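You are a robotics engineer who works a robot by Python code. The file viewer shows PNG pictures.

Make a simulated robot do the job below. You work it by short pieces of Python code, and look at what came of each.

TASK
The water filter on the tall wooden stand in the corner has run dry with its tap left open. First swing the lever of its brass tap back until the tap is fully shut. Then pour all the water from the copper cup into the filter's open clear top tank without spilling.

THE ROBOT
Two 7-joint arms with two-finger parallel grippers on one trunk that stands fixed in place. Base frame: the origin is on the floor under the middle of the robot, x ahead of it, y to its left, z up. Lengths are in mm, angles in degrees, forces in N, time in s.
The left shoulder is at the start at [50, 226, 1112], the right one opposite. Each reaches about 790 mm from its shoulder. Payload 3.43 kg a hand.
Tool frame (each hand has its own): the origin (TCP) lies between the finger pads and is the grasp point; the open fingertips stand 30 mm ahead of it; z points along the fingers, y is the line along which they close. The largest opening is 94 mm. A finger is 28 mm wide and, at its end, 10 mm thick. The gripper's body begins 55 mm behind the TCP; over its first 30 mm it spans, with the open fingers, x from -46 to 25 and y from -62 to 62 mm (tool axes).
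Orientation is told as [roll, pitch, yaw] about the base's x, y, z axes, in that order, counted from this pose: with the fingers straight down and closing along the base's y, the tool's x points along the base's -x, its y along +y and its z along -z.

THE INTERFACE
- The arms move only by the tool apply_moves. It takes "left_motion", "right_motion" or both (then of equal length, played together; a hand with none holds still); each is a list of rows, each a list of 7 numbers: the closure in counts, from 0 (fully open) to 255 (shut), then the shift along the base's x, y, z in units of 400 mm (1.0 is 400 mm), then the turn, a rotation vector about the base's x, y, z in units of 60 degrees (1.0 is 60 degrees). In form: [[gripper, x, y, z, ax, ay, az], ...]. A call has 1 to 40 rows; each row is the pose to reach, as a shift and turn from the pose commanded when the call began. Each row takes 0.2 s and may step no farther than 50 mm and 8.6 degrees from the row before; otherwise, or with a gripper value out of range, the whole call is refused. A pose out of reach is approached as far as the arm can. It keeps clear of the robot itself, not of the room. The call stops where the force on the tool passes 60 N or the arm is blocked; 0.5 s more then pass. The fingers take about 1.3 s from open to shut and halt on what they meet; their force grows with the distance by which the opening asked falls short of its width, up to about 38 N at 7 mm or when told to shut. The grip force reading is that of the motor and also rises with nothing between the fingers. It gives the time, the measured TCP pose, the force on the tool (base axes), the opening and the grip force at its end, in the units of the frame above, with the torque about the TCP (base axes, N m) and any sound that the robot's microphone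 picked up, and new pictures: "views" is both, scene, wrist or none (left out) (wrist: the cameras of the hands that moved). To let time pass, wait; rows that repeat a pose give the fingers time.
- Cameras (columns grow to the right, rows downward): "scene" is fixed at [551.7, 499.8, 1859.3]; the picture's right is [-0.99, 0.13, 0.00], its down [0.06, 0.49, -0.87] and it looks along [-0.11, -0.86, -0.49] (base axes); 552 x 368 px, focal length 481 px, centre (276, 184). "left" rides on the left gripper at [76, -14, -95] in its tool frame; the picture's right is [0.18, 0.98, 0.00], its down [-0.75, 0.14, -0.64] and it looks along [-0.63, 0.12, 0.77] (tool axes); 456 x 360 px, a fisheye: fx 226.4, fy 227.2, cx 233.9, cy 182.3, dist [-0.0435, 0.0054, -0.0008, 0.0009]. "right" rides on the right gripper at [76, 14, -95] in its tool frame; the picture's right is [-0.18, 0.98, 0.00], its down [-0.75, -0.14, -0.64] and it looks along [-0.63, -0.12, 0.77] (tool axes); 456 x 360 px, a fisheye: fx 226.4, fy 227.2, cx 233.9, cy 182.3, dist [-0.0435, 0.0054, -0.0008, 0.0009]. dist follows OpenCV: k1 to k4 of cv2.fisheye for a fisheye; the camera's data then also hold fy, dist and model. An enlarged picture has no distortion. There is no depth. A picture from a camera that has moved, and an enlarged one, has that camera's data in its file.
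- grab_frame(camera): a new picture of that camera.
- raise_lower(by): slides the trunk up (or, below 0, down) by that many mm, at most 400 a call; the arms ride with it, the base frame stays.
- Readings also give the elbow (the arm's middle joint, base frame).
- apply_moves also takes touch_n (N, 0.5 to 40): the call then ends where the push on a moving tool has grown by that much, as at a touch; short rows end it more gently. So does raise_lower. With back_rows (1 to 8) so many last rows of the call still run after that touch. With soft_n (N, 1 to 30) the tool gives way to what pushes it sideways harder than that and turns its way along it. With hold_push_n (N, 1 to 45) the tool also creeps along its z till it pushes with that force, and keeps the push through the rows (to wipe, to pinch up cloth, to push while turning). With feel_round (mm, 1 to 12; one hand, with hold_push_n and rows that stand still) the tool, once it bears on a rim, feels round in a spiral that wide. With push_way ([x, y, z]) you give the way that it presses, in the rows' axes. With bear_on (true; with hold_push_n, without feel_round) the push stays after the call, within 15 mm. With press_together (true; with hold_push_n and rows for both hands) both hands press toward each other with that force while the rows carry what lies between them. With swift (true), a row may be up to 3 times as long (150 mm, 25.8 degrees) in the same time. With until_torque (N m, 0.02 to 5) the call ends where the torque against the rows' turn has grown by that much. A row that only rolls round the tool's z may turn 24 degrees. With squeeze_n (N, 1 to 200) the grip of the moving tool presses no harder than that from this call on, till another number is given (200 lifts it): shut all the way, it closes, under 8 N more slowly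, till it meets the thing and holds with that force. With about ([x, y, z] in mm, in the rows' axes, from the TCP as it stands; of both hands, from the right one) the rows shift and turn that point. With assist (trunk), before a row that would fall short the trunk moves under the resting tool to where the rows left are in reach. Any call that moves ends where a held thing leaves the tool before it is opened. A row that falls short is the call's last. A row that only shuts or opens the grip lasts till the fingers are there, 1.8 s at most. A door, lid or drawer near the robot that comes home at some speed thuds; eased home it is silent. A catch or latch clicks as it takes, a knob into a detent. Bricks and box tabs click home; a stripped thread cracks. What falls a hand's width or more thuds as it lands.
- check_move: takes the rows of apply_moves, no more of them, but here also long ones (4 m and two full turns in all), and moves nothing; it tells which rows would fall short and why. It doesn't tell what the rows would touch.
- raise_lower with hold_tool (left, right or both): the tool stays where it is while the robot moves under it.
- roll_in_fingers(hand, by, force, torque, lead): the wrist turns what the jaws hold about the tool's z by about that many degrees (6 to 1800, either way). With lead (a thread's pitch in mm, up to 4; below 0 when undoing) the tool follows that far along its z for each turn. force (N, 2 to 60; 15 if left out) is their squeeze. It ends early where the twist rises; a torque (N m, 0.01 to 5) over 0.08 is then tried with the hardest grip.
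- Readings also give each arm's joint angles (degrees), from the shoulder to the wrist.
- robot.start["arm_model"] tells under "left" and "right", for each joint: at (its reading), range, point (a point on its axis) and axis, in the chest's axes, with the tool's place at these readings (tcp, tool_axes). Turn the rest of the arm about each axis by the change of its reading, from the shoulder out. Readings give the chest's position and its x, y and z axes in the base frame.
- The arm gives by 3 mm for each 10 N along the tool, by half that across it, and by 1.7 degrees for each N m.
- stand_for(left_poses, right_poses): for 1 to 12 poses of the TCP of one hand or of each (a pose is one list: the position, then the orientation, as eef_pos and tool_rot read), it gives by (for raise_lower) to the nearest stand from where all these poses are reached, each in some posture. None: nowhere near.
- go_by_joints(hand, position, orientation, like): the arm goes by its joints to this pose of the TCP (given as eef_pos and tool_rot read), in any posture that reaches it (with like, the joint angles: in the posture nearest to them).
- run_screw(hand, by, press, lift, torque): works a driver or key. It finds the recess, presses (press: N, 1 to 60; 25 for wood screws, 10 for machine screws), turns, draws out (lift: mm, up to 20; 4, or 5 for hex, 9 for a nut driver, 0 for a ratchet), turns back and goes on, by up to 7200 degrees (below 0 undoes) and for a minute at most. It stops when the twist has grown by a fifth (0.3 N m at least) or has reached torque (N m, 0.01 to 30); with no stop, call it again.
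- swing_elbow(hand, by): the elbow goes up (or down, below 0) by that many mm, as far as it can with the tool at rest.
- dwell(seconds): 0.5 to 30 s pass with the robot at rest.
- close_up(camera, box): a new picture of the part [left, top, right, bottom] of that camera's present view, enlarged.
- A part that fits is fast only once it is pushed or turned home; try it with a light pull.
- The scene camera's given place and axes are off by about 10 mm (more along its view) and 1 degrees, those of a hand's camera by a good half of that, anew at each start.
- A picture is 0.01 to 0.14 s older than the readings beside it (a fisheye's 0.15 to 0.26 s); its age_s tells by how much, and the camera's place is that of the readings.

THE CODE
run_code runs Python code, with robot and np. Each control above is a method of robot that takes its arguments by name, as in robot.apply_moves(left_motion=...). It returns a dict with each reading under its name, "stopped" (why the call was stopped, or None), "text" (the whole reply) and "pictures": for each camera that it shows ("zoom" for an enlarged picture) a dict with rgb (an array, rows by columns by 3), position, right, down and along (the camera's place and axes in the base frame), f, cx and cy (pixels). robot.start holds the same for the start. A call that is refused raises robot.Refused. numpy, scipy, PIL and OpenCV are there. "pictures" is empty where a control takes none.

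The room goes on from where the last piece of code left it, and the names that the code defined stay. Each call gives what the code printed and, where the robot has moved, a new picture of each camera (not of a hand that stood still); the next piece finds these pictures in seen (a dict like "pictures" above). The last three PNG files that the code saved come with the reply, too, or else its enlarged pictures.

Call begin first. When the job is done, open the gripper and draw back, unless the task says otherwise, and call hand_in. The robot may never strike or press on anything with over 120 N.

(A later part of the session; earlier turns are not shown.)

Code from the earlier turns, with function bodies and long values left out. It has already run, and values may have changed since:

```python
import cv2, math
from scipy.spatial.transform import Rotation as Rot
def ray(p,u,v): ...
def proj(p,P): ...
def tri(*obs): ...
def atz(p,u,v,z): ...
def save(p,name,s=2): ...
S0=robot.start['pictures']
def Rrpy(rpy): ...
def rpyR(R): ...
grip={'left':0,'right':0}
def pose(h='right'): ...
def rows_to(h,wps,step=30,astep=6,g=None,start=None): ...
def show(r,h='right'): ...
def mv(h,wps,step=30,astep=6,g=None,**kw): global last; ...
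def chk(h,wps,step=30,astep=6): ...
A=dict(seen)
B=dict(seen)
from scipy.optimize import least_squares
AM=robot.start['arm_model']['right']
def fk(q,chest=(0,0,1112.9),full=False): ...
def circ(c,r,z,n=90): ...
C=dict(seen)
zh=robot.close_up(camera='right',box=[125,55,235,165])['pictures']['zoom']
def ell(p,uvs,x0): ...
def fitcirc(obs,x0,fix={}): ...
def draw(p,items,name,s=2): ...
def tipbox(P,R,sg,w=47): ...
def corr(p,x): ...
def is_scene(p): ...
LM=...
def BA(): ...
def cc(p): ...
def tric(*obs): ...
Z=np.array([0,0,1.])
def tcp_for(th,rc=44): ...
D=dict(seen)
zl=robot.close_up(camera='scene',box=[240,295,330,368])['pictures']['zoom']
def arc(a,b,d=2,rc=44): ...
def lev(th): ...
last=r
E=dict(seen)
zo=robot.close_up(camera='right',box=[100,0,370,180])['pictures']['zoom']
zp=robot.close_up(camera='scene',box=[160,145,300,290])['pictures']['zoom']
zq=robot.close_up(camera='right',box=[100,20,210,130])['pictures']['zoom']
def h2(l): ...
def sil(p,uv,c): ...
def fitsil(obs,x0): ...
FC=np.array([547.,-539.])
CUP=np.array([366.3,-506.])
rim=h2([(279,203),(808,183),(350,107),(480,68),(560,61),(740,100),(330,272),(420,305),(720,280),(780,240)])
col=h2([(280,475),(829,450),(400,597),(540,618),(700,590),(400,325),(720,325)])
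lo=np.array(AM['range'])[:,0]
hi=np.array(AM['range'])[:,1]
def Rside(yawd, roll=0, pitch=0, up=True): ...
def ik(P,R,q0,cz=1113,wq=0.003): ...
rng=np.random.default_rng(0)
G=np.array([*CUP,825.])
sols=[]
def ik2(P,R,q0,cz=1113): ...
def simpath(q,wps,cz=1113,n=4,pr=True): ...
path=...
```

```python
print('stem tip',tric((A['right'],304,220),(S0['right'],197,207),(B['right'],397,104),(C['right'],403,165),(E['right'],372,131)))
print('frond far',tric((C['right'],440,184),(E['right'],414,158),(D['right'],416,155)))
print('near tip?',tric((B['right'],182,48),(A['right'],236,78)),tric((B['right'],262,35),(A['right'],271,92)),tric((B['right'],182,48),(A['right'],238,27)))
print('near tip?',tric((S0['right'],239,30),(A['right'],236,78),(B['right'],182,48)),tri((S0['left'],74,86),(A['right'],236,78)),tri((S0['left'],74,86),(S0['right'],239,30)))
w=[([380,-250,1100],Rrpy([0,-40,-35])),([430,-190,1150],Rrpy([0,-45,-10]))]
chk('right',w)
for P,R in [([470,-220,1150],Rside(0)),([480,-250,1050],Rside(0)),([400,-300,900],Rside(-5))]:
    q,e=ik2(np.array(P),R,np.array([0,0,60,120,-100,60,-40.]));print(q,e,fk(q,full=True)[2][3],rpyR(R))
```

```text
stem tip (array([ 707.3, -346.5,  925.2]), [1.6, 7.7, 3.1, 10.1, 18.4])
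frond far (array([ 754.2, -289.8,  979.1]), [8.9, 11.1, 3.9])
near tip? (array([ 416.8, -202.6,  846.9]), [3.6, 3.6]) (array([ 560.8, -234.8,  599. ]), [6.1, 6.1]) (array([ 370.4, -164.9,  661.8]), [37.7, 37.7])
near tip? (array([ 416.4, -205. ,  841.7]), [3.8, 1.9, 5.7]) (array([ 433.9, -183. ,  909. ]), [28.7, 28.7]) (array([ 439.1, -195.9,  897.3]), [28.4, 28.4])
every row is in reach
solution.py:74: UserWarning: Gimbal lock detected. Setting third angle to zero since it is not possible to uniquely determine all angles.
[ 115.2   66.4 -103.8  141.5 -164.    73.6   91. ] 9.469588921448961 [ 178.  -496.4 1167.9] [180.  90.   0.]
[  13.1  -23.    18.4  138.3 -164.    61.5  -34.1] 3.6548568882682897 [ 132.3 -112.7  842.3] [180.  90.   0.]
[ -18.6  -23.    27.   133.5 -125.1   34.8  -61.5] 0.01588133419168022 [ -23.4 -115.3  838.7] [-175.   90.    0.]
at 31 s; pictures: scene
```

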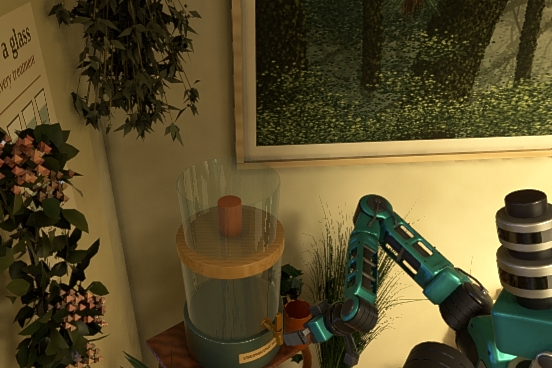

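```python
import warnings;warnings.filterwarnings('ignore')
r=mv('right',[([380,-270,1080],Rrpy([0,-40,-35])),([460,-170,1170],Rrpy([0,-45,-5]))])
q0=np.array(last['right_joint angles'])
def jpath(q0,q1,n=8):
    for t in np.linspace(0,1,n+1):
        q=q0+(np.array(q1)-q0)*t;P,R,pp=fk(q,full=True);print('tcp',P,'z',np.round(R[:,2],1),'wr',pp[5],'elb',pp[3])
for q1 in ([20,10,50,110,-110,40,-30],[40,10,20,110,-110,30,-40],[10,30,60,120,-110,40,-10]):
    print(q1);jpath(q0,q1)
```

```text
t 33.1 stop None pos [460.5, -168.7, 1170.2] rot [0.1, -44.9, -4.9] F [-0.6, -0.6, -0.2] T [-0.03, 0.0, 0.0] w 93.7 gf 0.1 
  J [133.3, 45.5, -99.9, 117.7, -97.1, 84.2, -103.6] elb [219.9, -430.0, 1265.9] chest [-0.3, -0.5, 1113.7]
  | right joints allow a turn about the tool's z of: [280.0, -70.0]
[20, 10, 50, 110, -110, 40, -30]
tcp [ 460.1 -169.3 1170.3] z [ 0.7 -0.1 -0.7] wr [ 326.5 -157.5 1305. ] elb [ 217.6 -428.5 1266.1]
tcp [ 451.3  -82.8 1187.5] z [ 0.7  0.3 -0.7] wr [ 318.2 -132.8 1313.6] elb [ 259.9 -410.3 1233.5]
tcp [ 433.1  -24.  1222.3] z [ 0.6  0.6 -0.5] wr [ 315.2 -132.6 1324.4] elb [ 293.4 -392.7 1187.6]
tcp [ 422.7   -7.7 1271.4] z [ 0.5  0.8 -0.3] wr [ 323.6 -158.8 1330.3] elb [ 314.3 -375.8 1131.2]
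tcp [ 434.1  -42.1 1318.3] z [ 0.5  0.9 -0. ] wr [ 343.9 -209.3 1319.9] elb [ 319.7 -359.7 1067.6]
tcp [ 467.5 -126.2 1337.7] z [0.5 0.8 0.3] wr [ 367.8 -278.2 1282.1] elb [ 307.5 -343.9 1001.3]
tcp [ 505.3 -249.6 1306.8] z [0.7 0.6 0.5] wr [ 379.4 -356.  1212.1] elb [ 276.7 -328.1  937.3]
tcp [ 514.8 -393.1 1218.8] z [0.8 0.2 0.5] wr [ 359.7 -431.4 1116. ] elb [ 228.  -311.5  881.2]
tcp [ 462.1 -532.3 1091.8] z [ 0.9 -0.2  0.4] wr [ 294.2 -492.9 1012. ] elb [ 163.6 -293.6  838.6]
[40, 10, 20, 110, -110, 30, -40]
tcp [ 460.1 -169.3 1170.3] z [ 0.7 -0.1 -0.7] wr [ 326.5 -157.5 1305. ] elb [ 217.6 -428.5 1266.1]
tcp [ 454.8  -85.9 1183.3] z [ 0.7  0.2 -0.7] wr [ 320.4 -131.1 1309.8] elb [ 255.2 -410.2 1241.5]
tcp [ 437.1  -19.3 1210.2] z [ 0.6  0.5 -0.6] wr [ 316.4 -120.1 1316.9] elb [ 287.4 -391.8 1206.5]
tcp [ 418.5   18.8 1252.7] z [ 0.5  0.8 -0.4] wr [ 319.2 -126.8 1323.6] elb [ 311.4 -373.6 1162.8]
tcp [ 411.9   19.5 1304. ] z [ 0.4  0.9 -0.1] wr [ 331.5 -151.4 1324.5] elb [ 325.3 -355.7 1112.2]
tcp [ 425.8  -20.8 1349.6] z [0.4 0.9 0.2] wr [ 352.7 -192.1 1312. ] elb [ 327.5 -338.1 1057.3]
tcp [ 459.5  -99.8 1370.1] z [0.4 0.8 0.5] wr [ 377.5 -245.1 1279.3] elb [ 316.8 -320.7 1001. ]
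tcp [ 500.5 -209.  1348.7] z [0.5 0.5 0.7] wr [ 396.4 -305.3 1222.2] elb [ 292.9 -303.1  946.3]
tcp [ 526.7 -334.9 1277.8] z [0.7 0.2 0.7] wr [ 397.3 -366.2 1142.3] elb [ 256.  -285.2  896.7]
[10, 30, 60, 120, -110, 40, -10]
tcp [ 460.1 -169.3 1170.3] z [ 0.7 -0.1 -0.7] wr [ 326.5 -157.5 1305. ] elb [ 217.6 -428.5 1266.1]
tcp [ 450.3  -94.7 1185.9] z [ 0.7  0.3 -0.7] wr [ 317.2 -145.9 1311.5] elb [ 254.9 -420.8 1225.3]
tcp [ 436.1  -53.4 1220.5] z [ 0.6  0.6 -0.5] wr [ 313.6 -160.  1319.2] elb [ 280.8 -414.5 1174.3]
tcp [ 430.8  -55.8 1265.9] z [ 0.6  0.8 -0.3] wr [ 318.1 -198.9 1320.1] elb [ 292.5 -409.8 1115.9]
tcp [ 439.8 -105.4 1305.2] z [ 0.6  0.8 -0. ] wr [ 326.6 -258.  1305.6] elb [ 287.9 -406.3 1053.9]
tcp [ 455.9 -197.3 1320.6] z [0.7 0.7 0.3] wr [ 329.3 -329.9 1270.9] elb [ 266.  -403.5  992.7]
tcp [ 460.3 -318.6 1302.7] z [0.8 0.5 0.4] wr [ 313.6 -405.4 1218.8] elb [ 226.7 -400.7  937.3]
tcp [ 431.  -449.8 1257.3] z [0.8 0.1 0.5] wr [ 269.7 -474.1 1159.9] elb [ 171.6 -397.3  892.8]
tcp [ 353.7 -568.3 1206.1] z [ 0.8 -0.2  0.5] wr [ 195.1 -526.2 1110.5] elb [ 104.1 -392.6  864.1]
at 33 s; pictures: scene, right
```

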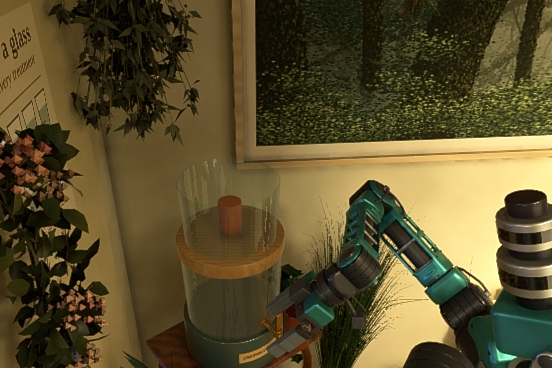

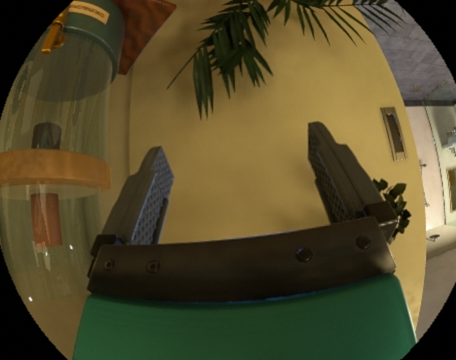

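```python
for P,R in [([450,-160,1200],Rside(40)),([430,-200,1150],Rside(45)),([420,-240,1130],Rside(35))]:
    q1,e=ik2(np.array(P),R,np.array([25,15,30,125,-120,45,-30.]));print(q1,e,rpyR(R));jpath(q0,q1,6)
```

```text
[  41.9   17.6    5.1  133.1 -124.3   80.5    3. ] 0.01461481848686417 [140.  90.   0.]
tcp [ 460.1 -169.3 1170.3] z [ 0.7 -0.1 -0.7] wr [ 326.5 -157.5 1305. ] elb [ 217.6 -428.5 1266.1]
tcp [ 444.5  -93.7 1163.7] z [ 0.7  0.2 -0.7] wr [ 310.2 -125.8 1294.2] elb [ 263.  -409.4 1229.5]
tcp [ 421.6  -39.4 1171.1] z [ 0.7  0.4 -0.6] wr [ 295.5 -117.8 1289.7] elb [ 297.6 -390.5 1178.1]
tcp [ 404.7  -16.  1192.1] z [ 0.6  0.6 -0.5] wr [ 289.6 -133.9 1286.6] elb [ 316.9 -372.1 1115.4]
tcp [ 405.2  -29.  1215.7] z [ 0.6  0.7 -0.3] wr [ 293.9 -170.9 1275.6] elb [ 317.8 -354.3 1046.2]
tcp [ 424.3  -78.9 1223.9] z [ 0.6  0.8 -0.1] wr [ 302.8 -223.  1247.9] elb [ 298.3 -336.8  976.1]
tcp [ 450.  -160.  1199.9] z [0.8 0.6 0. ] wr [ 304.4 -282.1 1199.9] elb [ 258.1 -319.4  911.3]
[  25.9   26.1   15.4  133.9 -105.9   71.5   -7.8] 0.008147341476684927 [135.  90.   0.]
tcp [ 460.1 -169.3 1170.3] z [ 0.7 -0.1 -0.7] wr [ 326.5 -157.5 1305. ] elb [ 217.6 -428.5 1266.1]
tcp [ 439.5  -92.6 1151.9] z [ 0.7  0.2 -0.7] wr [ 315.6 -134.3 1289.8] elb [ 263.7 -415.4 1218. ]
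tcp [ 413.3  -43.6 1152.9] z [ 0.6  0.5 -0.7] wr [ 308.  -137.1 1280.4] elb [ 293.7 -403.3 1154.7]
tcp [ 397.6  -29.9 1168.7] z [ 0.5  0.7 -0.5] wr [ 308.7 -164.8 1268.8] elb [ 302.9 -392.4 1081.7]
tcp [ 400.6  -54.3 1184. ] z [ 0.5  0.8 -0.3] wr [ 314.5 -212.3 1245. ] elb [ 288.  -382.5 1005.9]
tcp [ 417.3 -113.8 1181.1] z [ 0.5  0.8 -0.1] wr [ 314.6 -272.  1203.9] elb [ 248.4 -373.2  935.2]
tcp [ 430.  -200.  1149.9] z [0.7 0.7 0. ] wr [ 295.6 -334.3 1149.9] elb [ 185.8 -364.   878.1]
[  17.3   25.3   23.5  138.8 -110.9   70.9   -7.7] 0.008507577432133802 [145.  90.   0.]
tcp [ 460.1 -169.3 1170.3] z [ 0.7 -0.1 -0.7] wr [ 326.5 -157.5 1305. ] elb [ 217.6 -428.5 1266.1]
tcp [ 436.7  -88.2 1150.1] z [ 0.7  0.2 -0.7] wr [ 312.7 -133.3 1286.8] elb [ 266.4 -414.9 1213.2]
tcp [ 408.3  -39.8 1152.6] z [ 0.6  0.5 -0.6] wr [ 302.9 -139.2 1275.4] elb [ 296.  -402.5 1143.3]
tcp [ 393.5  -32.7 1170.3] z [ 0.5  0.7 -0.5] wr [ 302.  -172.5 1260.7] elb [ 300.5 -391.5 1063.6]
tcp [ 399.9  -68.7 1183.4] z [ 0.5  0.8 -0.3] wr [ 304.6 -225.9 1231.5] elb [ 276.9 -381.6  982.8]
tcp [ 416.7 -142.  1171.9] z [ 0.6  0.8 -0.1] wr [ 296.6 -288.7 1184.7] elb [ 225.  -372.2  911.4]
tcp [ 420.  -240.  1129.9] z [0.8 0.6 0. ] wr [ 264.4 -349.  1129.9] elb [ 148.4 -362.6  859.4]
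at 33 s; pictures: none, as the robot has not moved
```

```python
q1=np.array([25.9,26.1,15.4,133.9,-105.9,71.5,-7.8])
for t in (1/3,2/3,1):
    q=q0+(q1-q0)*t;P,R=fk(q)
    r=robot.go_by_joints(hand='right',position=[float(x) for x in P],orientation=[float(x) for x in rpyR(R)],like=[float(x) for x in q]);last=r;show(r)
    if r['stopped'] or np.abs(np.array(r['right_joint angles'])-q).max()>25: break
```

```text
t 34.6 stop None pos [413.5, -42.7, 1152.9] rot [44.7, -19.3, -30.1] F [-0.4, 0.0, -0.2] T [-0.01, 0.01, 0.01] w 93.7 gf 0.0 
  J [108.4, 42.2, -73.6, 123.2, -95.9, 71.2, -70.1] elb [273.7, -417.2, 1193.0] chest [0.2, -0.1, 1113.2]
t 36.3 stop None pos [400.7, -55.4, 1184.1] rot [67.7, 32.4, -41.1] F [0.3, 0.7, 0.3] T [-0.01, 0.0, 0.0] w 93.7 gf 0.0 
  J [124.7, 59.8, -99.3, 128.7, -80.1, 25.3, -38.1] elb [190.7, -477.3, 1205.7] chest [-1.6, 1.1, 1113.2]
at 36 s; pictures: scene, right
```

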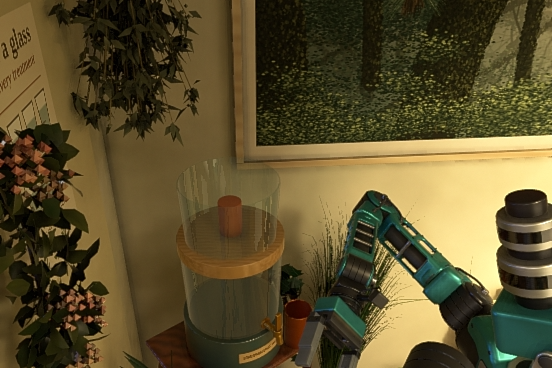

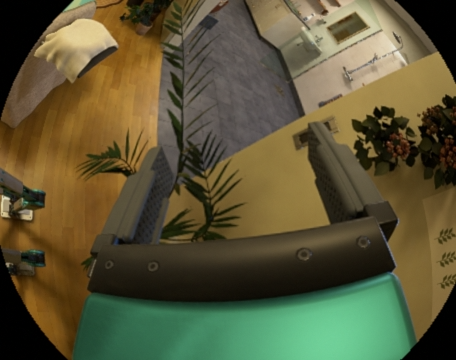

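```python
r=robot.swing_elbow(hand='right',by=-200);last=r;show(r)
```

```text
t 38.6 stop None pos [401.0, -55.0, 1183.6] rot [67.7, 32.4, -41.0] F [-0.3, 0.2, 0.5] T [-0.02, 0.02, 0.0] w 93.7 gf 0.0 
  J [62.1, 34.5, -24.7, 128.8, -102.5, 73.5, -39.4] elb [284.5, -390.6, 1010.5] chest [0.1, -0.9, 1115.6]
at 39 s; pictures: scene
```

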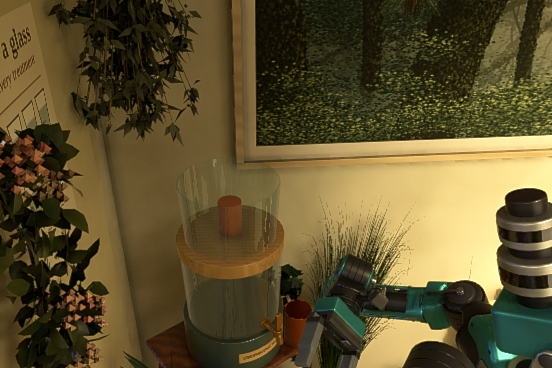

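```python
w=[([417,-114,1181],fk(q0+(q1-q0)*5/6)[1]),([430,-200,1150],Rside(45))]
c=chk('right',w)
if 'every row' in c['text']: r=mv('right',w,step=20,astep=5)
```

```text
every row is in reach
t 41.9 stop None pos [429.9, -200.5, 1150.2] rot [-122.6, 89.9, 102.3] F [0.2, -0.2, 1.2] T [-0.02, 0.02, 0.01] w 93.7 gf 0.0 
  J [22.2, 39.0, 11.0, 134.1, -102.4, 58.0, -3.9] elb [159.4, -420.8, 906.0] chest [-0.1, 0.6, 1114.5]
  | right joints allow a turn about the tool's z of: [200.0, -170.0]
at 42 s; pictures: scene, right
```

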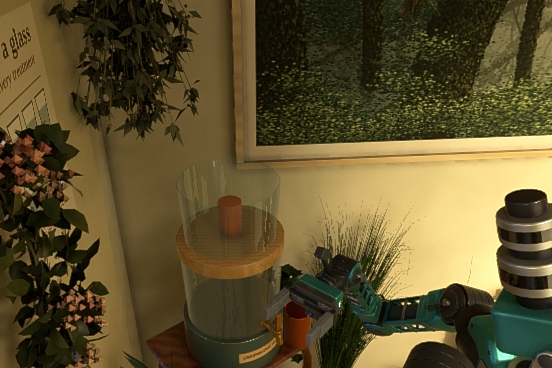

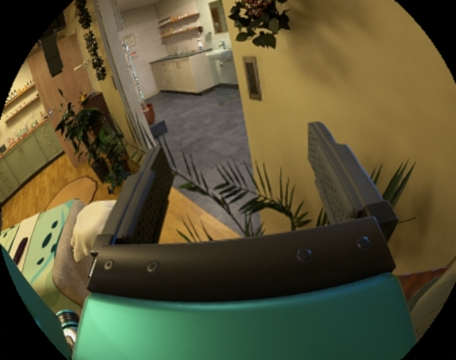

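```python
w=[([340,-360,1100],Rside(25)),([300,-460,1030],Rside(0,0,15)),([320,-497,990],Rside(-11,0,28))]
c=chk('right',w)
if 'every row' in c['text']: r=mv('right',w,step=18,astep=4)
```

```text
every row is in reach
t 47.1 stop None pos [321.3, -495.7, 991.4] rot [0.2, 61.9, 169.2] F [0.9, 0.4, -0.3] T [-0.02, -0.01, 0.01] w 93.7 gf 0.0 
  J [-21.0, 28.3, 62.6, 135.8, -121.8, 76.6, -4.9] elb [-33.2, -385.9, 868.2] chest [-0.1, 0.4, 1113.6]
  | right joints allow a turn about the tool's z of: [210.0, -190.0]
at 47 s; pictures: scene, right
```

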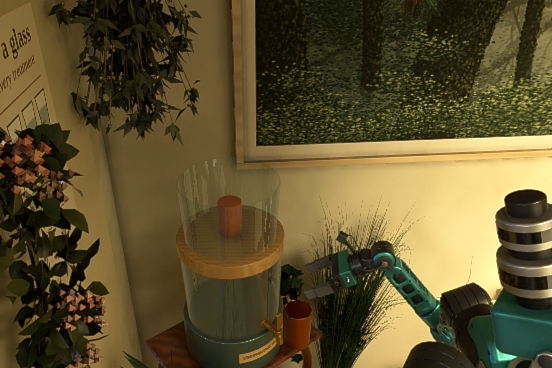

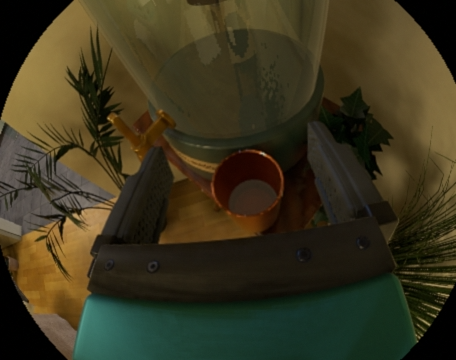

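```python
F=dict(seen)
zt=robot.close_up(camera='right',box=[195,135,305,245])['pictures']['zoom']
zu=robot.close_up(camera='right',box=[95,90,195,190])['pictures']['zoom']
draw(cc(zt),[(circ(CUP,39.5,876),'lime'),(circ(CUP,39,760),'cyan'),(circ(FC,140,872,300),'yellow')],'a.png')
draw(cc(zu),[(lev(90),'red')],'b.png')
```

```text
at 47 s; pictures: a.png, b.png
```

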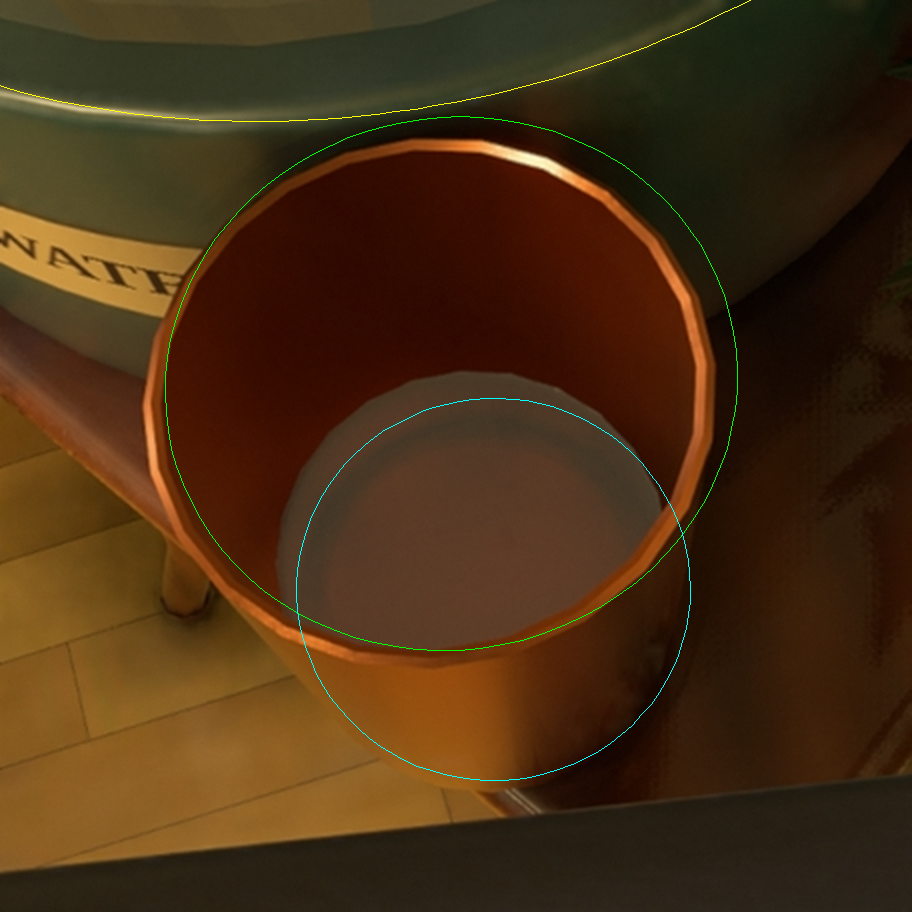

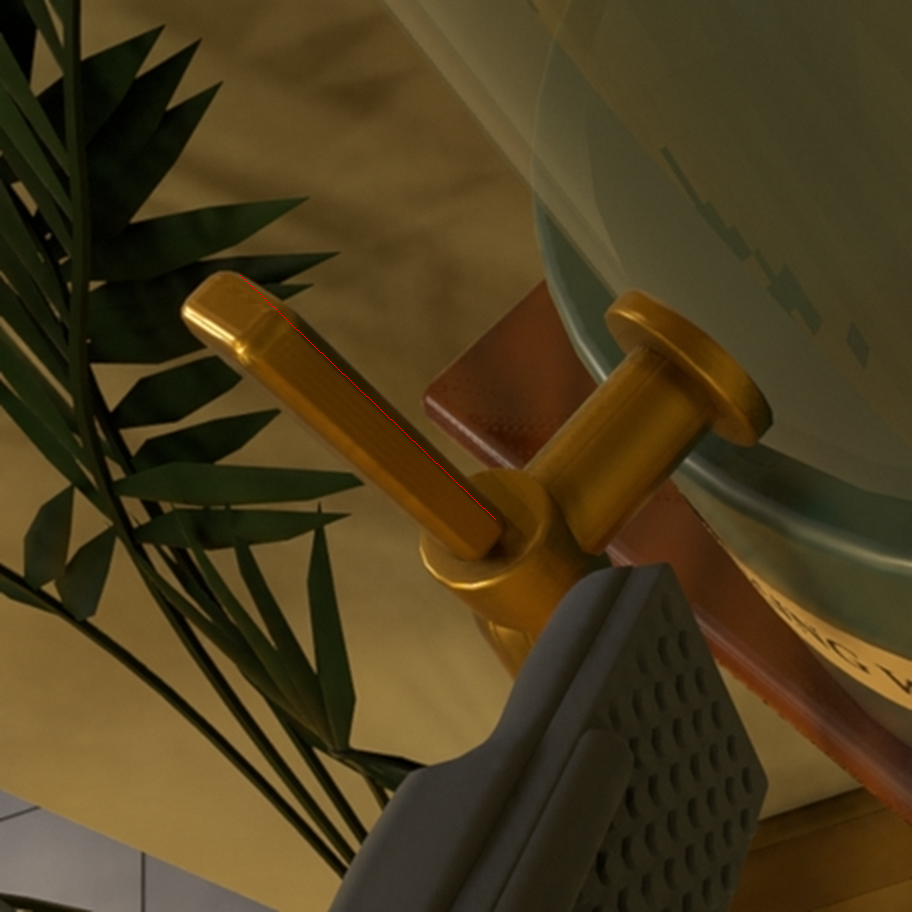

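```python
LM['cup']+=[(zt,215.5,201.5),(zq,276,398)]
LM['top']+=[(zu,242,264)]
LM['cR']+=[(zu,212,202)]
xh,xs,pts=BA()
print(np.round(xh,2).tolist(),np.round(xs,2).tolist())
for n in ('cup','top','cR'): print(n,pts[n],tric(*LM[n])[1])
rimF=h2([(143,410),(716,375),(430,138),(430,668),(240,210),(650,225),(645,570),(220,592)])
x,e=fitcirc([(cc(zt),rimF),(cc(zh),[(154,372),(346,378),(245,326),(255,425),(180,340),(320,346),(320,414)]),(cc(zq),h2([(391,785),(713,803),(540,731),(560,864)]))],[366,-506,875,39]);print(x,e)
CUP=x[:2].copy()
print('water',fitcirc([(cc(zt),h2([(277,560),(480,371),(350,420),(600,415),(660,505)]))],[366,-506,790,36],{0:CUP[0],1:CUP[1]}))
w=[([275,-487,940],Rside(-11,0,12)),([265,-485,830],Rside(-11))]
chk('right',w+[([*CUP,830],Rside(-11))])
```

```text
[-3.58, -2.85, 1.7, -0.55, 0.58, -0.67] [1.64, 8.39, 8.9, 0.44, -0.47, -0.65]
cup [ 364.6 -503.7  874.4] [0.5, 1.4, 0.3, 0.6, 1.8, 0.9, 1.6, 2.1]
top [ 437.  -397.5  914.7] [3.1, 2.9, 0.6, 1.1, 2.0, 0.3]
cR [ 635.  -294.3  747.4] [4.0, 1.4, 3.7, 1.4]
[ 365.2 -502.2  877.3   39.4] [-0.1  0.1 -1.  -0.1 -0.6 -0.3  0.   0.1 -0.5  0.4  0.1  1.  -0.9 -0.1
  1.4  0.7  0.1  1.1 -0.4]
water (array([ 365.2, -502.2,  789.6,   36. ]), array([-0.7,  0.6, -0.8,  0.7,  0.3]))
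every row is in reach
at 47 s; pictures: scene
```

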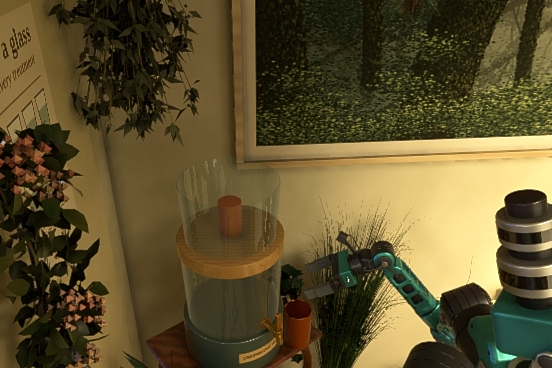

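```python
gy=-11.;a=np.array([math.cos(math.radians(gy)),math.sin(math.radians(gy)),0]);bl=np.array([-a[1],a[0],0])
RG=Rside(gy);G=np.array([*CUP,830.])
r=mv('right',[(G-95*a+110*Z,Rside(gy,0,12)),(G-95*a+30*Z,RG)],step=15,astep=3)
r=mv('right',[(G-95*a,RG)],step=5,touch_n=4)
```

```text
t 50.4 stop None pos [270.2, -482.3, 858.4] rot [-154.1, 89.6, 14.9] F [-0.1, -0.4, -0.4] T [-0.02, 0.01, -0.01] w 93.7 gf 0.1 
  J [-32.4, -4.3, 54.7, 118.3, -71.7, 38.2, -82.7] elb [-105.3, -217.5, 850.1] chest [0.0, 1.0, 1114.9]
  | right joints allow a turn about the tool's z of: [360.0, 0.0]
t 52.0 stop None pos [272.8, -486.4, 830.9] rot [-34.7, 89.7, 134.2] F [-0.1, -0.9, 0.1] T [0.0, 0.0, -0.03] w 93.7 gf 0.0 
  J [-32.1, -3.5, 52.7, 113.3, -67.3, 38.0, -89.6] elb [-99.8, -224.8, 850.9] chest [0.2, 1.2, 1113.6]
  | right joints allow a turn about the tool's z of: [360.0, 0.0]
at 52 s; pictures: scene, right
```

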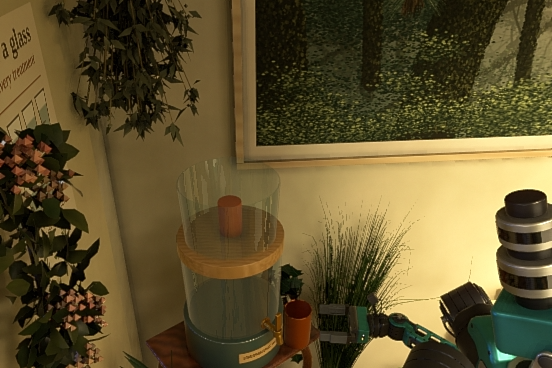

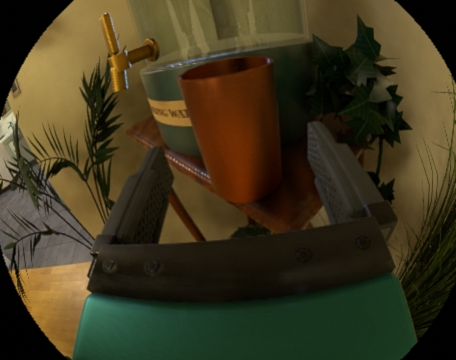

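```python
zv=robot.close_up(camera='right',box=[150,45,330,225])['pictures']['zoom']
draw(cc(zv),[(circ(CUP,39.5,877),'lime'),(circ(CUP,39,760),'cyan'),(circ(CUP,39,830),'cyan')],'a.png')
P,R=pose()
wp=[(G,RG),(G-a*5+Z*15,RG),(G-a*45+Z*60,RG),(G-a*45+Z*300,RG),(G-a*45+Z*560,RG),([465,-570,1390],Rside(-20)),([465,-570,1380],Rside(-20,-60)),([470,-560,1375],Rside(-20,-125))]
r=robot.check_move(right_motion=rows_to('right',wp,step=80,astep=20));print(r['text'])
```

```text
every row is in reach
at 52 s; pictures: scene, a.png
```

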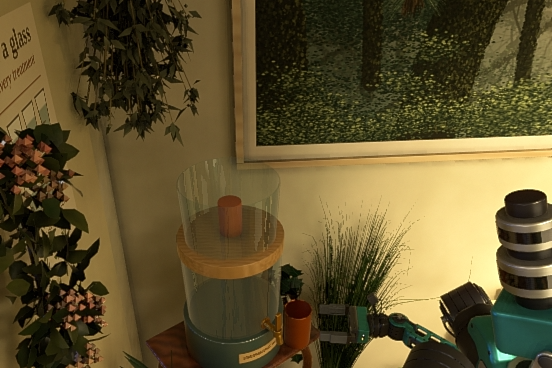

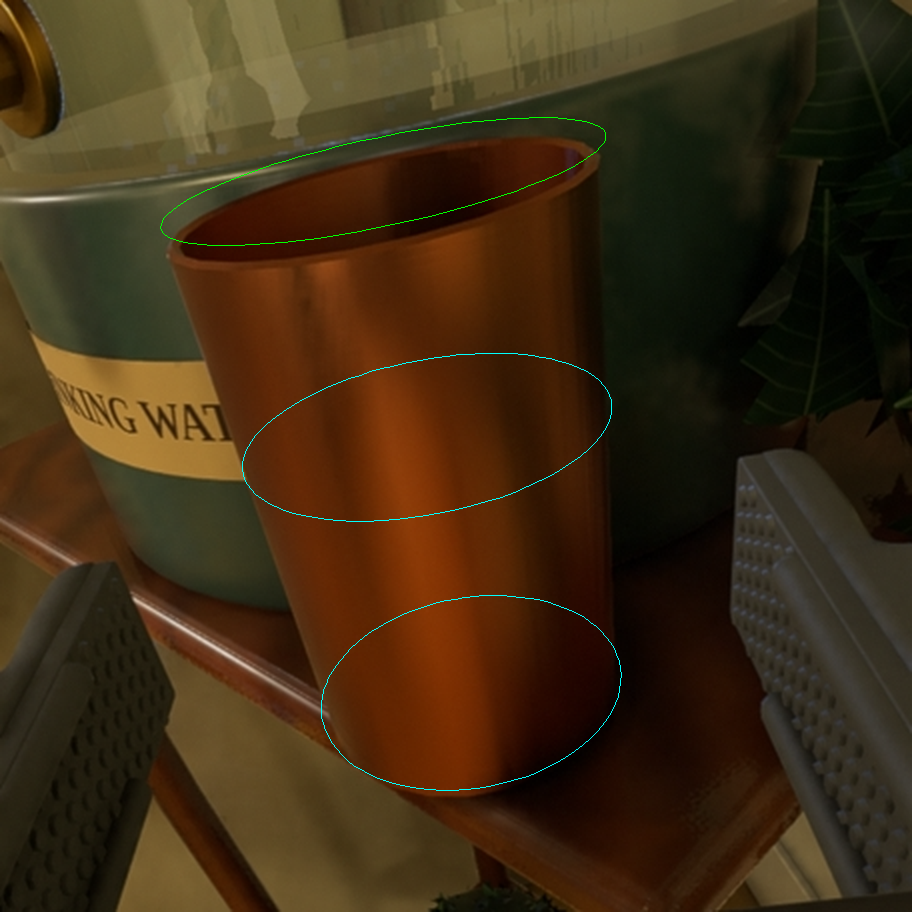

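```python
G=np.array([*CUP,828.])
r=mv('right',[(G-45*a,RG)],step=5,touch_n=2)
P,R=pose();print('tool-frame cup',R.T@(G-P))
zw=robot.close_up(camera='right',box=[110,30,370,250])['pictures']['zoom']
draw(cc(zw),[(circ(CUP,38.5,874),'lime'),(circ(CUP,38.5,828),'cyan'),(tipbox(P,R,1),'red'),(tipbox(P,R,-1),'red')],'a.png')
```

```text
t 54.4 stop None pos [322.7, -494.1, 827.7] rot [63.2, 89.6, -127.8] F [-0.1, -0.4, 0.1] T [-0.02, 0.02, 0.03] w 93.7 gf 0.1 
  J [-26.9, 1.9, 47.5, 109.8, -72.8, 32.2, -86.3] elb [-74.5, -250.2, 839.0] chest [0.2, 1.2, 1113.6]
  | right joints allow a turn about the tool's z of: [360.0, -80.0]
tool-frame cup [ 0.4 -0.1 43.3]
at 54 s; pictures: scene, right, a.png
```

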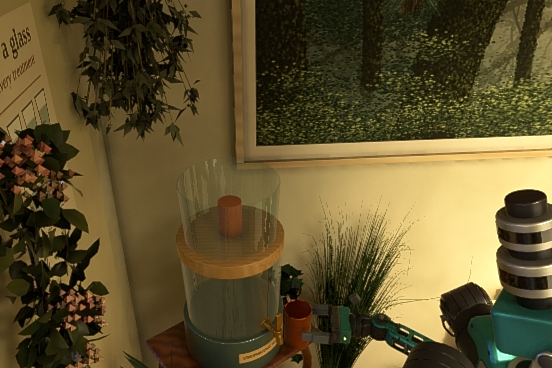

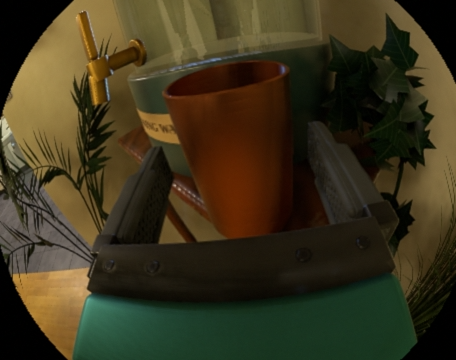

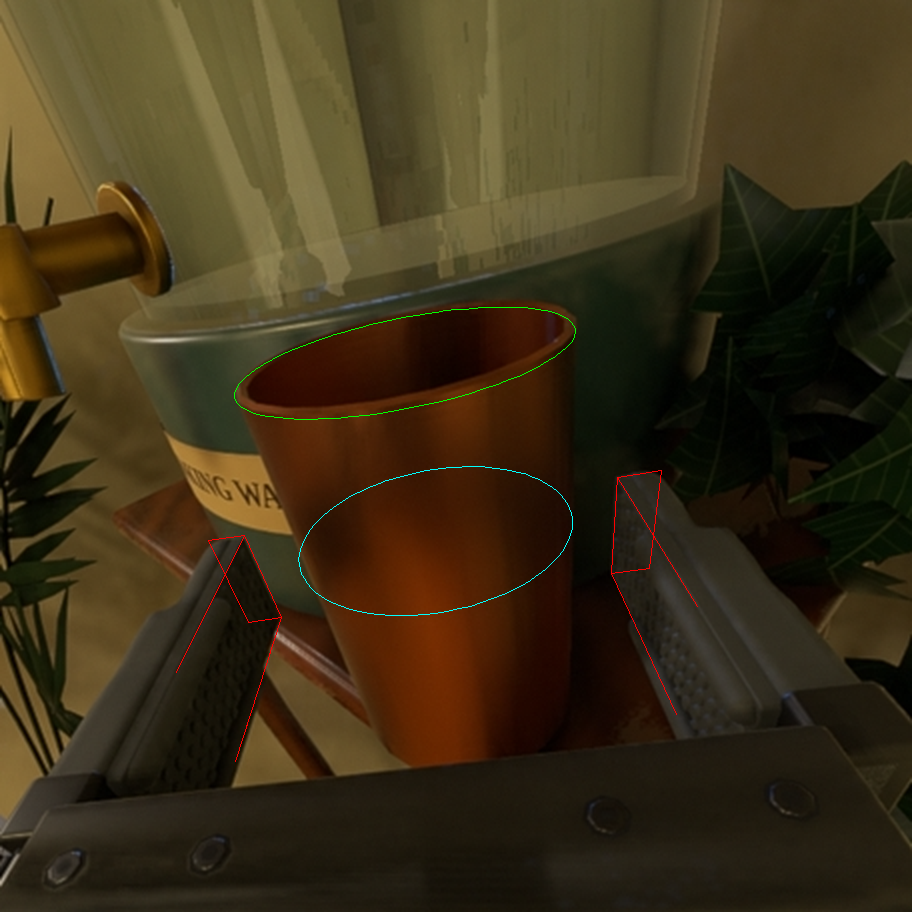

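```python
r=mv('right',[(G,RG)],step=4,touch_n=2)
if r['stopped'] is None:
    r=robot.dwell(seconds=1.5);last=r;show(r);F0=np.array(r['right_wrist_force']);T0=np.array(r['right_torque'])
    r=robot.apply_moves(right_motion=[[255,0,0,0,0,0,0]]*5,squeeze_n=7);last=r;grip['right']=255;show(r)
    r=robot.apply_moves(right_motion=[[255,0,0,0,0,0,0]]*5,squeeze_n=25);last=r;show(r)
    PG,RGm=pose()
```

```text
t 57.1 stop None pos [363.2, -501.8, 827.0] rot [-142.1, 89.8, 27.0] F [0.2, -0.1, -0.4] T [-0.01, -0.05, 0.06] w 93.7 gf 0.0 
  J [-21.5, 6.5, 43.7, 105.1, -75.9, 28.6, -83.8] elb [-46.9, -273.1, 826.8] chest [0.2, 1.2, 1113.6]
  | right joints allow a turn about the tool's z of: [360.0, -90.0]
t 58.6 stop None pos [363.0, -501.9, 827.0] rot [-144.8, 89.5, 24.3] F [-0.3, 0.2, 0.4] T [-0.01, 0.01, -0.01] w 93.7 gf 0.1 
  J [-21.5, 6.4, 43.8, 105.1, -75.8, 28.7, -83.9] elb [-46.2, -273.1, 827.6] chest [0.2, 1.2, 1113.6]
t 60.8 stop None pos [363.0, -502.0, 827.1] rot [-146.6, 89.5, 22.5] F [0.0, -0.1, -0.9] T [0.01, -0.01, 0.02] w 81.3 gf 8.8 
  J [-21.5, 6.4, 43.8, 105.1, -75.8, 28.7, -83.9] elb [-46.2, -273.1, 827.6] chest [0.2, 1.2, 1113.6]
  | right joints allow a turn about the tool's z of: [360.0, -90.0]
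t 61.9 stop None pos [363.0, -502.0, 827.1] rot [-146.4, 89.6, 22.8] F [-0.3, 0.5, 0.4] T [0.03, 0.02, -0.02] w 81.1 gf 21.0 
  J [-21.5, 6.4, 43.8, 105.1, -75.8, 28.6, -83.9] elb [-46.2, -273.1, 827.6] chest [0.2, 1.2, 1113.6]
  | right joints allow a turn about the tool's z of: [360.0, -90.0]
at 62 s; pictures: scene, right
```

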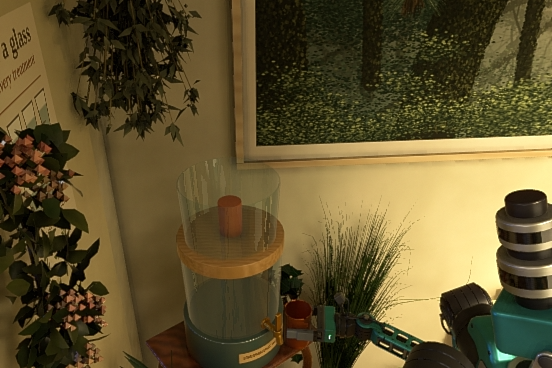

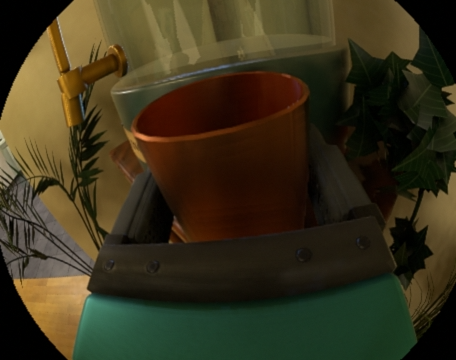

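```python
H0=dict(seen)
P,R=pose()
r=mv('right',[(P+Z*10-a*1,R),(P+Z*25-a*15,R)],step=3)
r=robot.dwell(seconds=3);last=r;show(r);Wfull=np.array(r['right_wrist_force']);print(Wfull-F0)
```

```text
t 64.6 stop None pos [348.1, -498.3, 852.5] rot [-142.3, 89.6, 26.7] F [-0.7, -0.1, -2.6] T [0.02, 0.0, 0.03] w 81.1 gf 20.8 
  J [-26.4, 7.9, 44.0, 111.4, -78.3, 26.1, -76.6] elb [-70.4, -276.3, 838.5] chest [0.4, 1.0, 1113.6]
  | right joints allow a turn about the tool's z of: [360.0, -90.0]
t 67.6 stop None pos [348.2, -498.4, 852.6] rot [-141.9, 89.6, 27.1] F [-0.2, -1.0, -2.8] T [0.02, 0.0, -0.01] w 81.1 gf 21.7 
  J [-26.3, 7.9, 44.0, 111.4, -78.3, 26.1, -76.6] elb [-70.4, -276.3, 838.5] chest [0.3, 1.0, 1113.6]
[ 0.1 -1.2 -3.2]
at 68 s; pictures: scene, right
```

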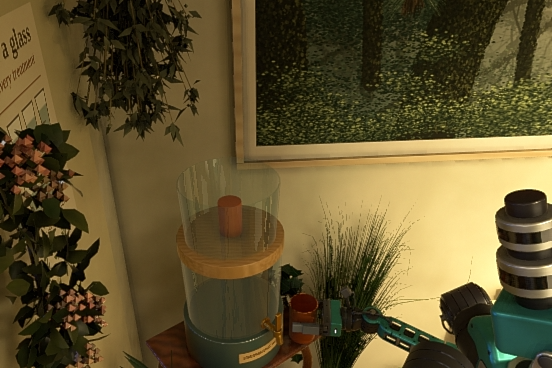

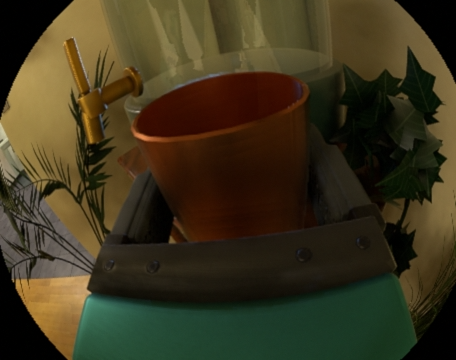

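```python
def smooth(h,wps,n,**kw):
    global last
    p0,Ra=pose(h);Ps=[p0]+[np.array(p,float) for p,_ in wps];Rs=[Ra]+[r for _,r in wps]
    L=[max(np.linalg.norm(Ps[i+1]-Ps[i]),3*np.degrees(Rot.from_matrix(Rs[i+1]@Rs[i].T).magnitude()),1e-3) for i in range(len(wps))]
    cum=np.concatenate([[0],np.cumsum(L)]);rows=[]
    for k in range(1,n+1):
        s=(1-math.cos(math.pi*k/n))/2*cum[-1];i=min(np.searchsorted(cum,s,side='left')-1,len(L)-1);i=max(i,0);t=(s-cum[i])/L[i]
        P=Ps[i]+(Ps[i+1]-Ps[i])*t;R=Rot.from_rotvec(Rot.from_matrix(Rs[i+1]@Rs[i].T).as_rotvec()*t).as_matrix()@Rs[i]
        rows.append([float(x) for x in [grip[h],*((P-p0)/400),*(np.degrees(Rot.from_matrix(R@Ra.T).as_rotvec())/60)]])
    c=robot.check_move(**{h+'_motion':rows})
    if 'every row' not in c['text']: print(c['text']);return None
    r=robot.apply_moves(**{h+'_motion':rows},**kw);last=r;show(r,h);return r
r=smooth('right',[(G-45*a+70*Z,RG),(G-45*a+300*Z,RG)],30)
```

```text
t 74.0 stop None pos [321.1, -493.3, 1127.9] rot [39.0, 89.6, -151.9] F [-0.6, 0.1, -2.6] T [0.01, -0.01, -0.03] w 81.1 gf 21.3 
  J [-29.8, 36.9, 73.4, 138.8, -114.9, 49.9, 5.1] elb [-60.4, -424.9, 913.1] chest [0.3, 1.0, 1113.9]
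  | right joints allow a turn about the tool's z of: [210.0, -200.0]
at 74 s; pictures: scene, right
```

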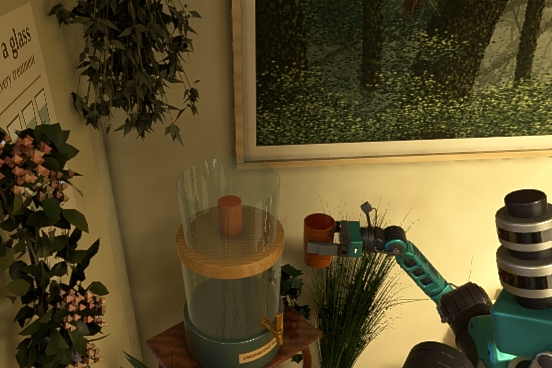

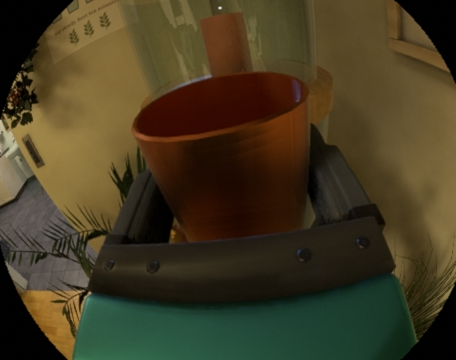

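```python
H1=dict(seen)
r=smooth('right',[(G-45*a+(1300-828)*Z,RG)],18)
H2={'right':robot.grab_frame(camera='right')['pictures']['right']}
zx=robot.close_up(camera='right',box=[60,0,400,200])['pictures']['zoom']
r=smooth('right',[(G-45*a+(1400-828)*Z,RG)],14)
zy=robot.close_up(camera='right',box=[60,0,400,260])['pictures']['zoom']
it=[(circ(FC,127,1284,200),'lime'),(circ(FC,30,1224),'cyan'),(circ(FC,141,1130,200),'yellow')]
draw(cc(zx),it,'a.png');draw(cc(zy),it,'b.png');draw(cc(H1['right']),it,'c.png')
```

```text
t 77.8 stop None pos [321.4, -494.5, 1299.9] rot [-94.5, 89.6, 74.7] F [-0.5, 0.2, -2.8] T [0.03, 0.02, -0.01] w 81.1 gf 21.3 
  J [-25.2, 70.3, 90.7, 125.3, -107.7, 69.9, 21.4] elb [11.4, -517.5, 1036.2] chest [0.3, 1.0, 1113.4]
  | right joints allow a turn about the tool's z of: [150.0, -190.0]
t 80.8 stop None pos [319.1, -492.4, 1400.9] rot [70.6, 89.9, -120.2] F [0.2, 0.2, -3.1] T [0.01, 0.02, 0.01] w 81.1 gf 21.2 
  J [-20.1, 88.9, 94.0, 109.2, -105.5, 78.4, 21.0] elb [54.2, -532.2, 1126.1] chest [0.3, 1.0, 1113.4]
  | right joints allow a turn about the tool's z of: [150.0, -190.0]
at 81 s; pictures: scene, right, a.png, b.png, c.png
```

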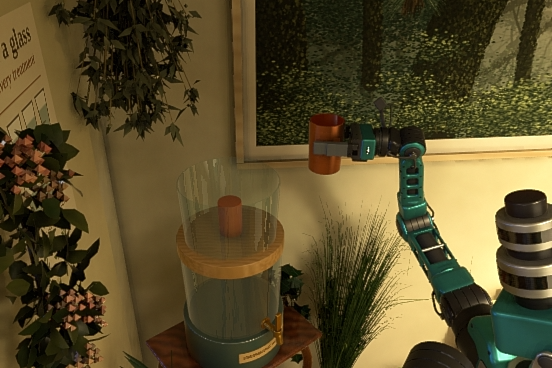

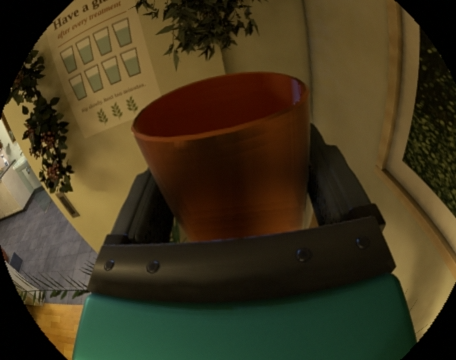

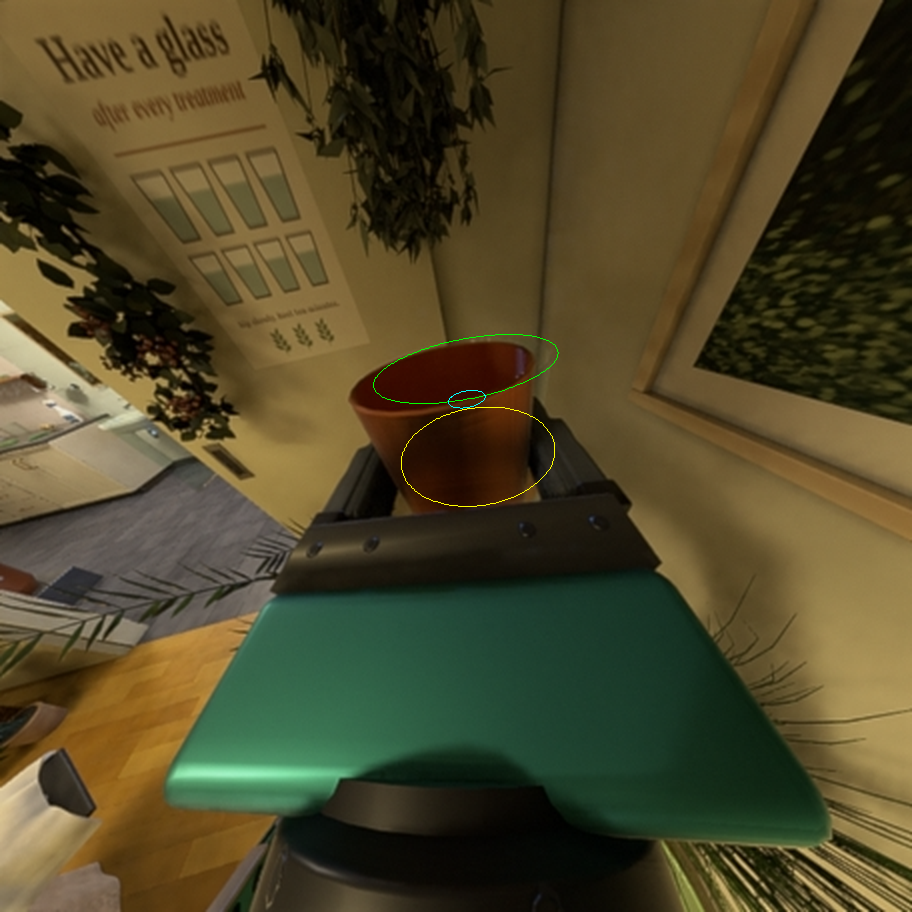

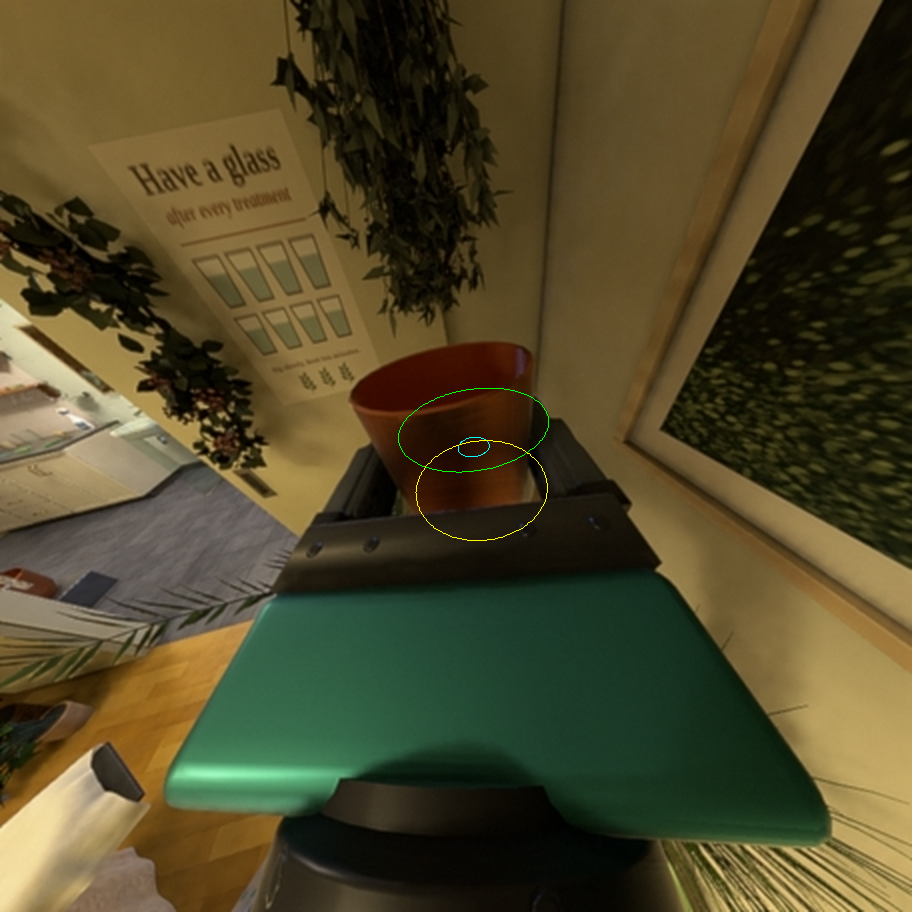

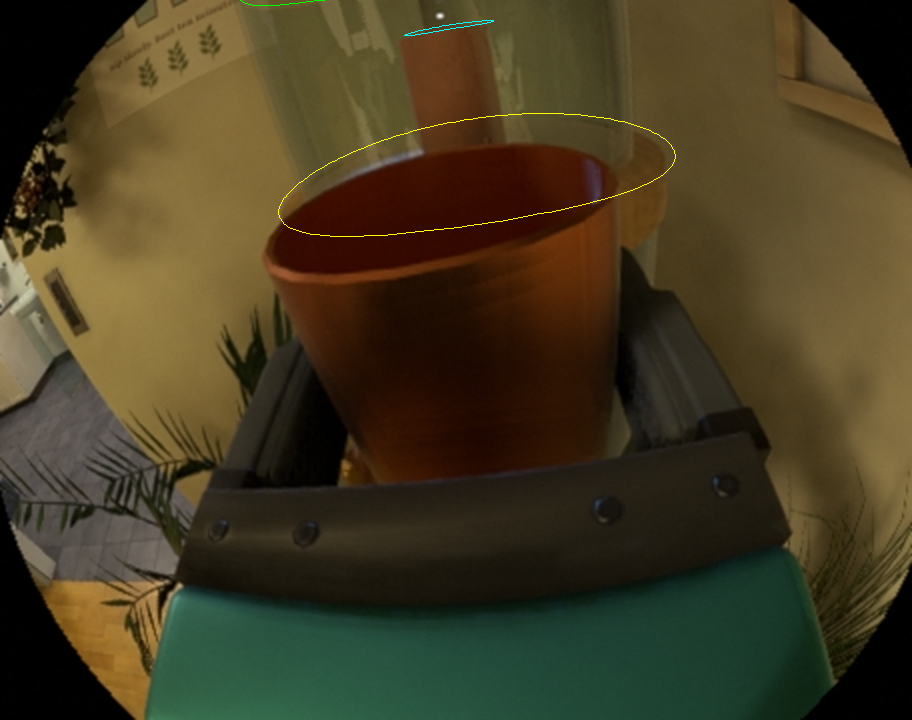

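```python
FC=np.array([546.,-537.]);py=-15.
ap=np.array([math.cos(math.radians(py)),math.sin(math.radians(py)),0]);bp=np.array([-ap[1],ap[0],0])
T=np.array([*FC,0])-60*ap+20*bp
def pour(th):
    t=math.radians(th);zz=np.interp(th,[0,40,60,75,90,130],[1395,1392,1382,1373,1368,1372])
    return (T-(39*math.cos(t)+47*math.sin(t))*bp-2*ap+Z*zz,Rside(py,-th))
print(pour(90)[1][:,0],bp)
r=robot.check_move(right_motion=rows_to('right',[pour(t) for t in (0,30,60,90,130)],step=80,astep=20));print(r['text'])
r=smooth('right',[pour(0)],22)
if r is not None and r['stopped'] is None:
    r=smooth('right',[pour(t) for t in range(5,56,5)],22)
zz=robot.close_up(camera='scene',box=[165,95,345,255])['pictures']['zoom']
draw(cc(zz),[(circ(FC,127,1284,200),'lime'),(np.array([T+Z*1350,T+Z*1130]),'cyan')],'a.png')
```

```text
[0.3 1.  0. ] [0.3 1.  0. ]
every row is in reach
t 85.4 stop None pos [481.6, -540.4, 1393.4] rot [34.4, 89.9, -160.6] F [0.0, -0.3, -2.8] T [-0.02, 0.0, 0.03] w 81.1 gf 21.2 
  J [-35.5, 102.3, 82.9, 87.1, -115.4, 53.0, 24.3] elb [99.4, -515.0, 1177.1] chest [0.1, 0.3, 1111.5]
  | right joints allow a turn about the tool's z of: [150.0, -200.0]
t 90.3 stop None pos [478.0, -560.1, 1385.5] rot [90.4, 35.1, -104.7] F [0.3, -0.2, -3.4] T [0.05, -0.03, -0.01] w 81.1 gf 21.6 
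  J [-30.2, 99.9, 76.4, 86.3, -112.8, 50.0, -33.7] elb [91.4, -523.5, 1170.5] chest [-0.0, 0.2, 1111.5]
  | right joints allow a turn about the tool's z of: [200.0, -140.0]
at 90 s; pictures: scene, right, a.png
```

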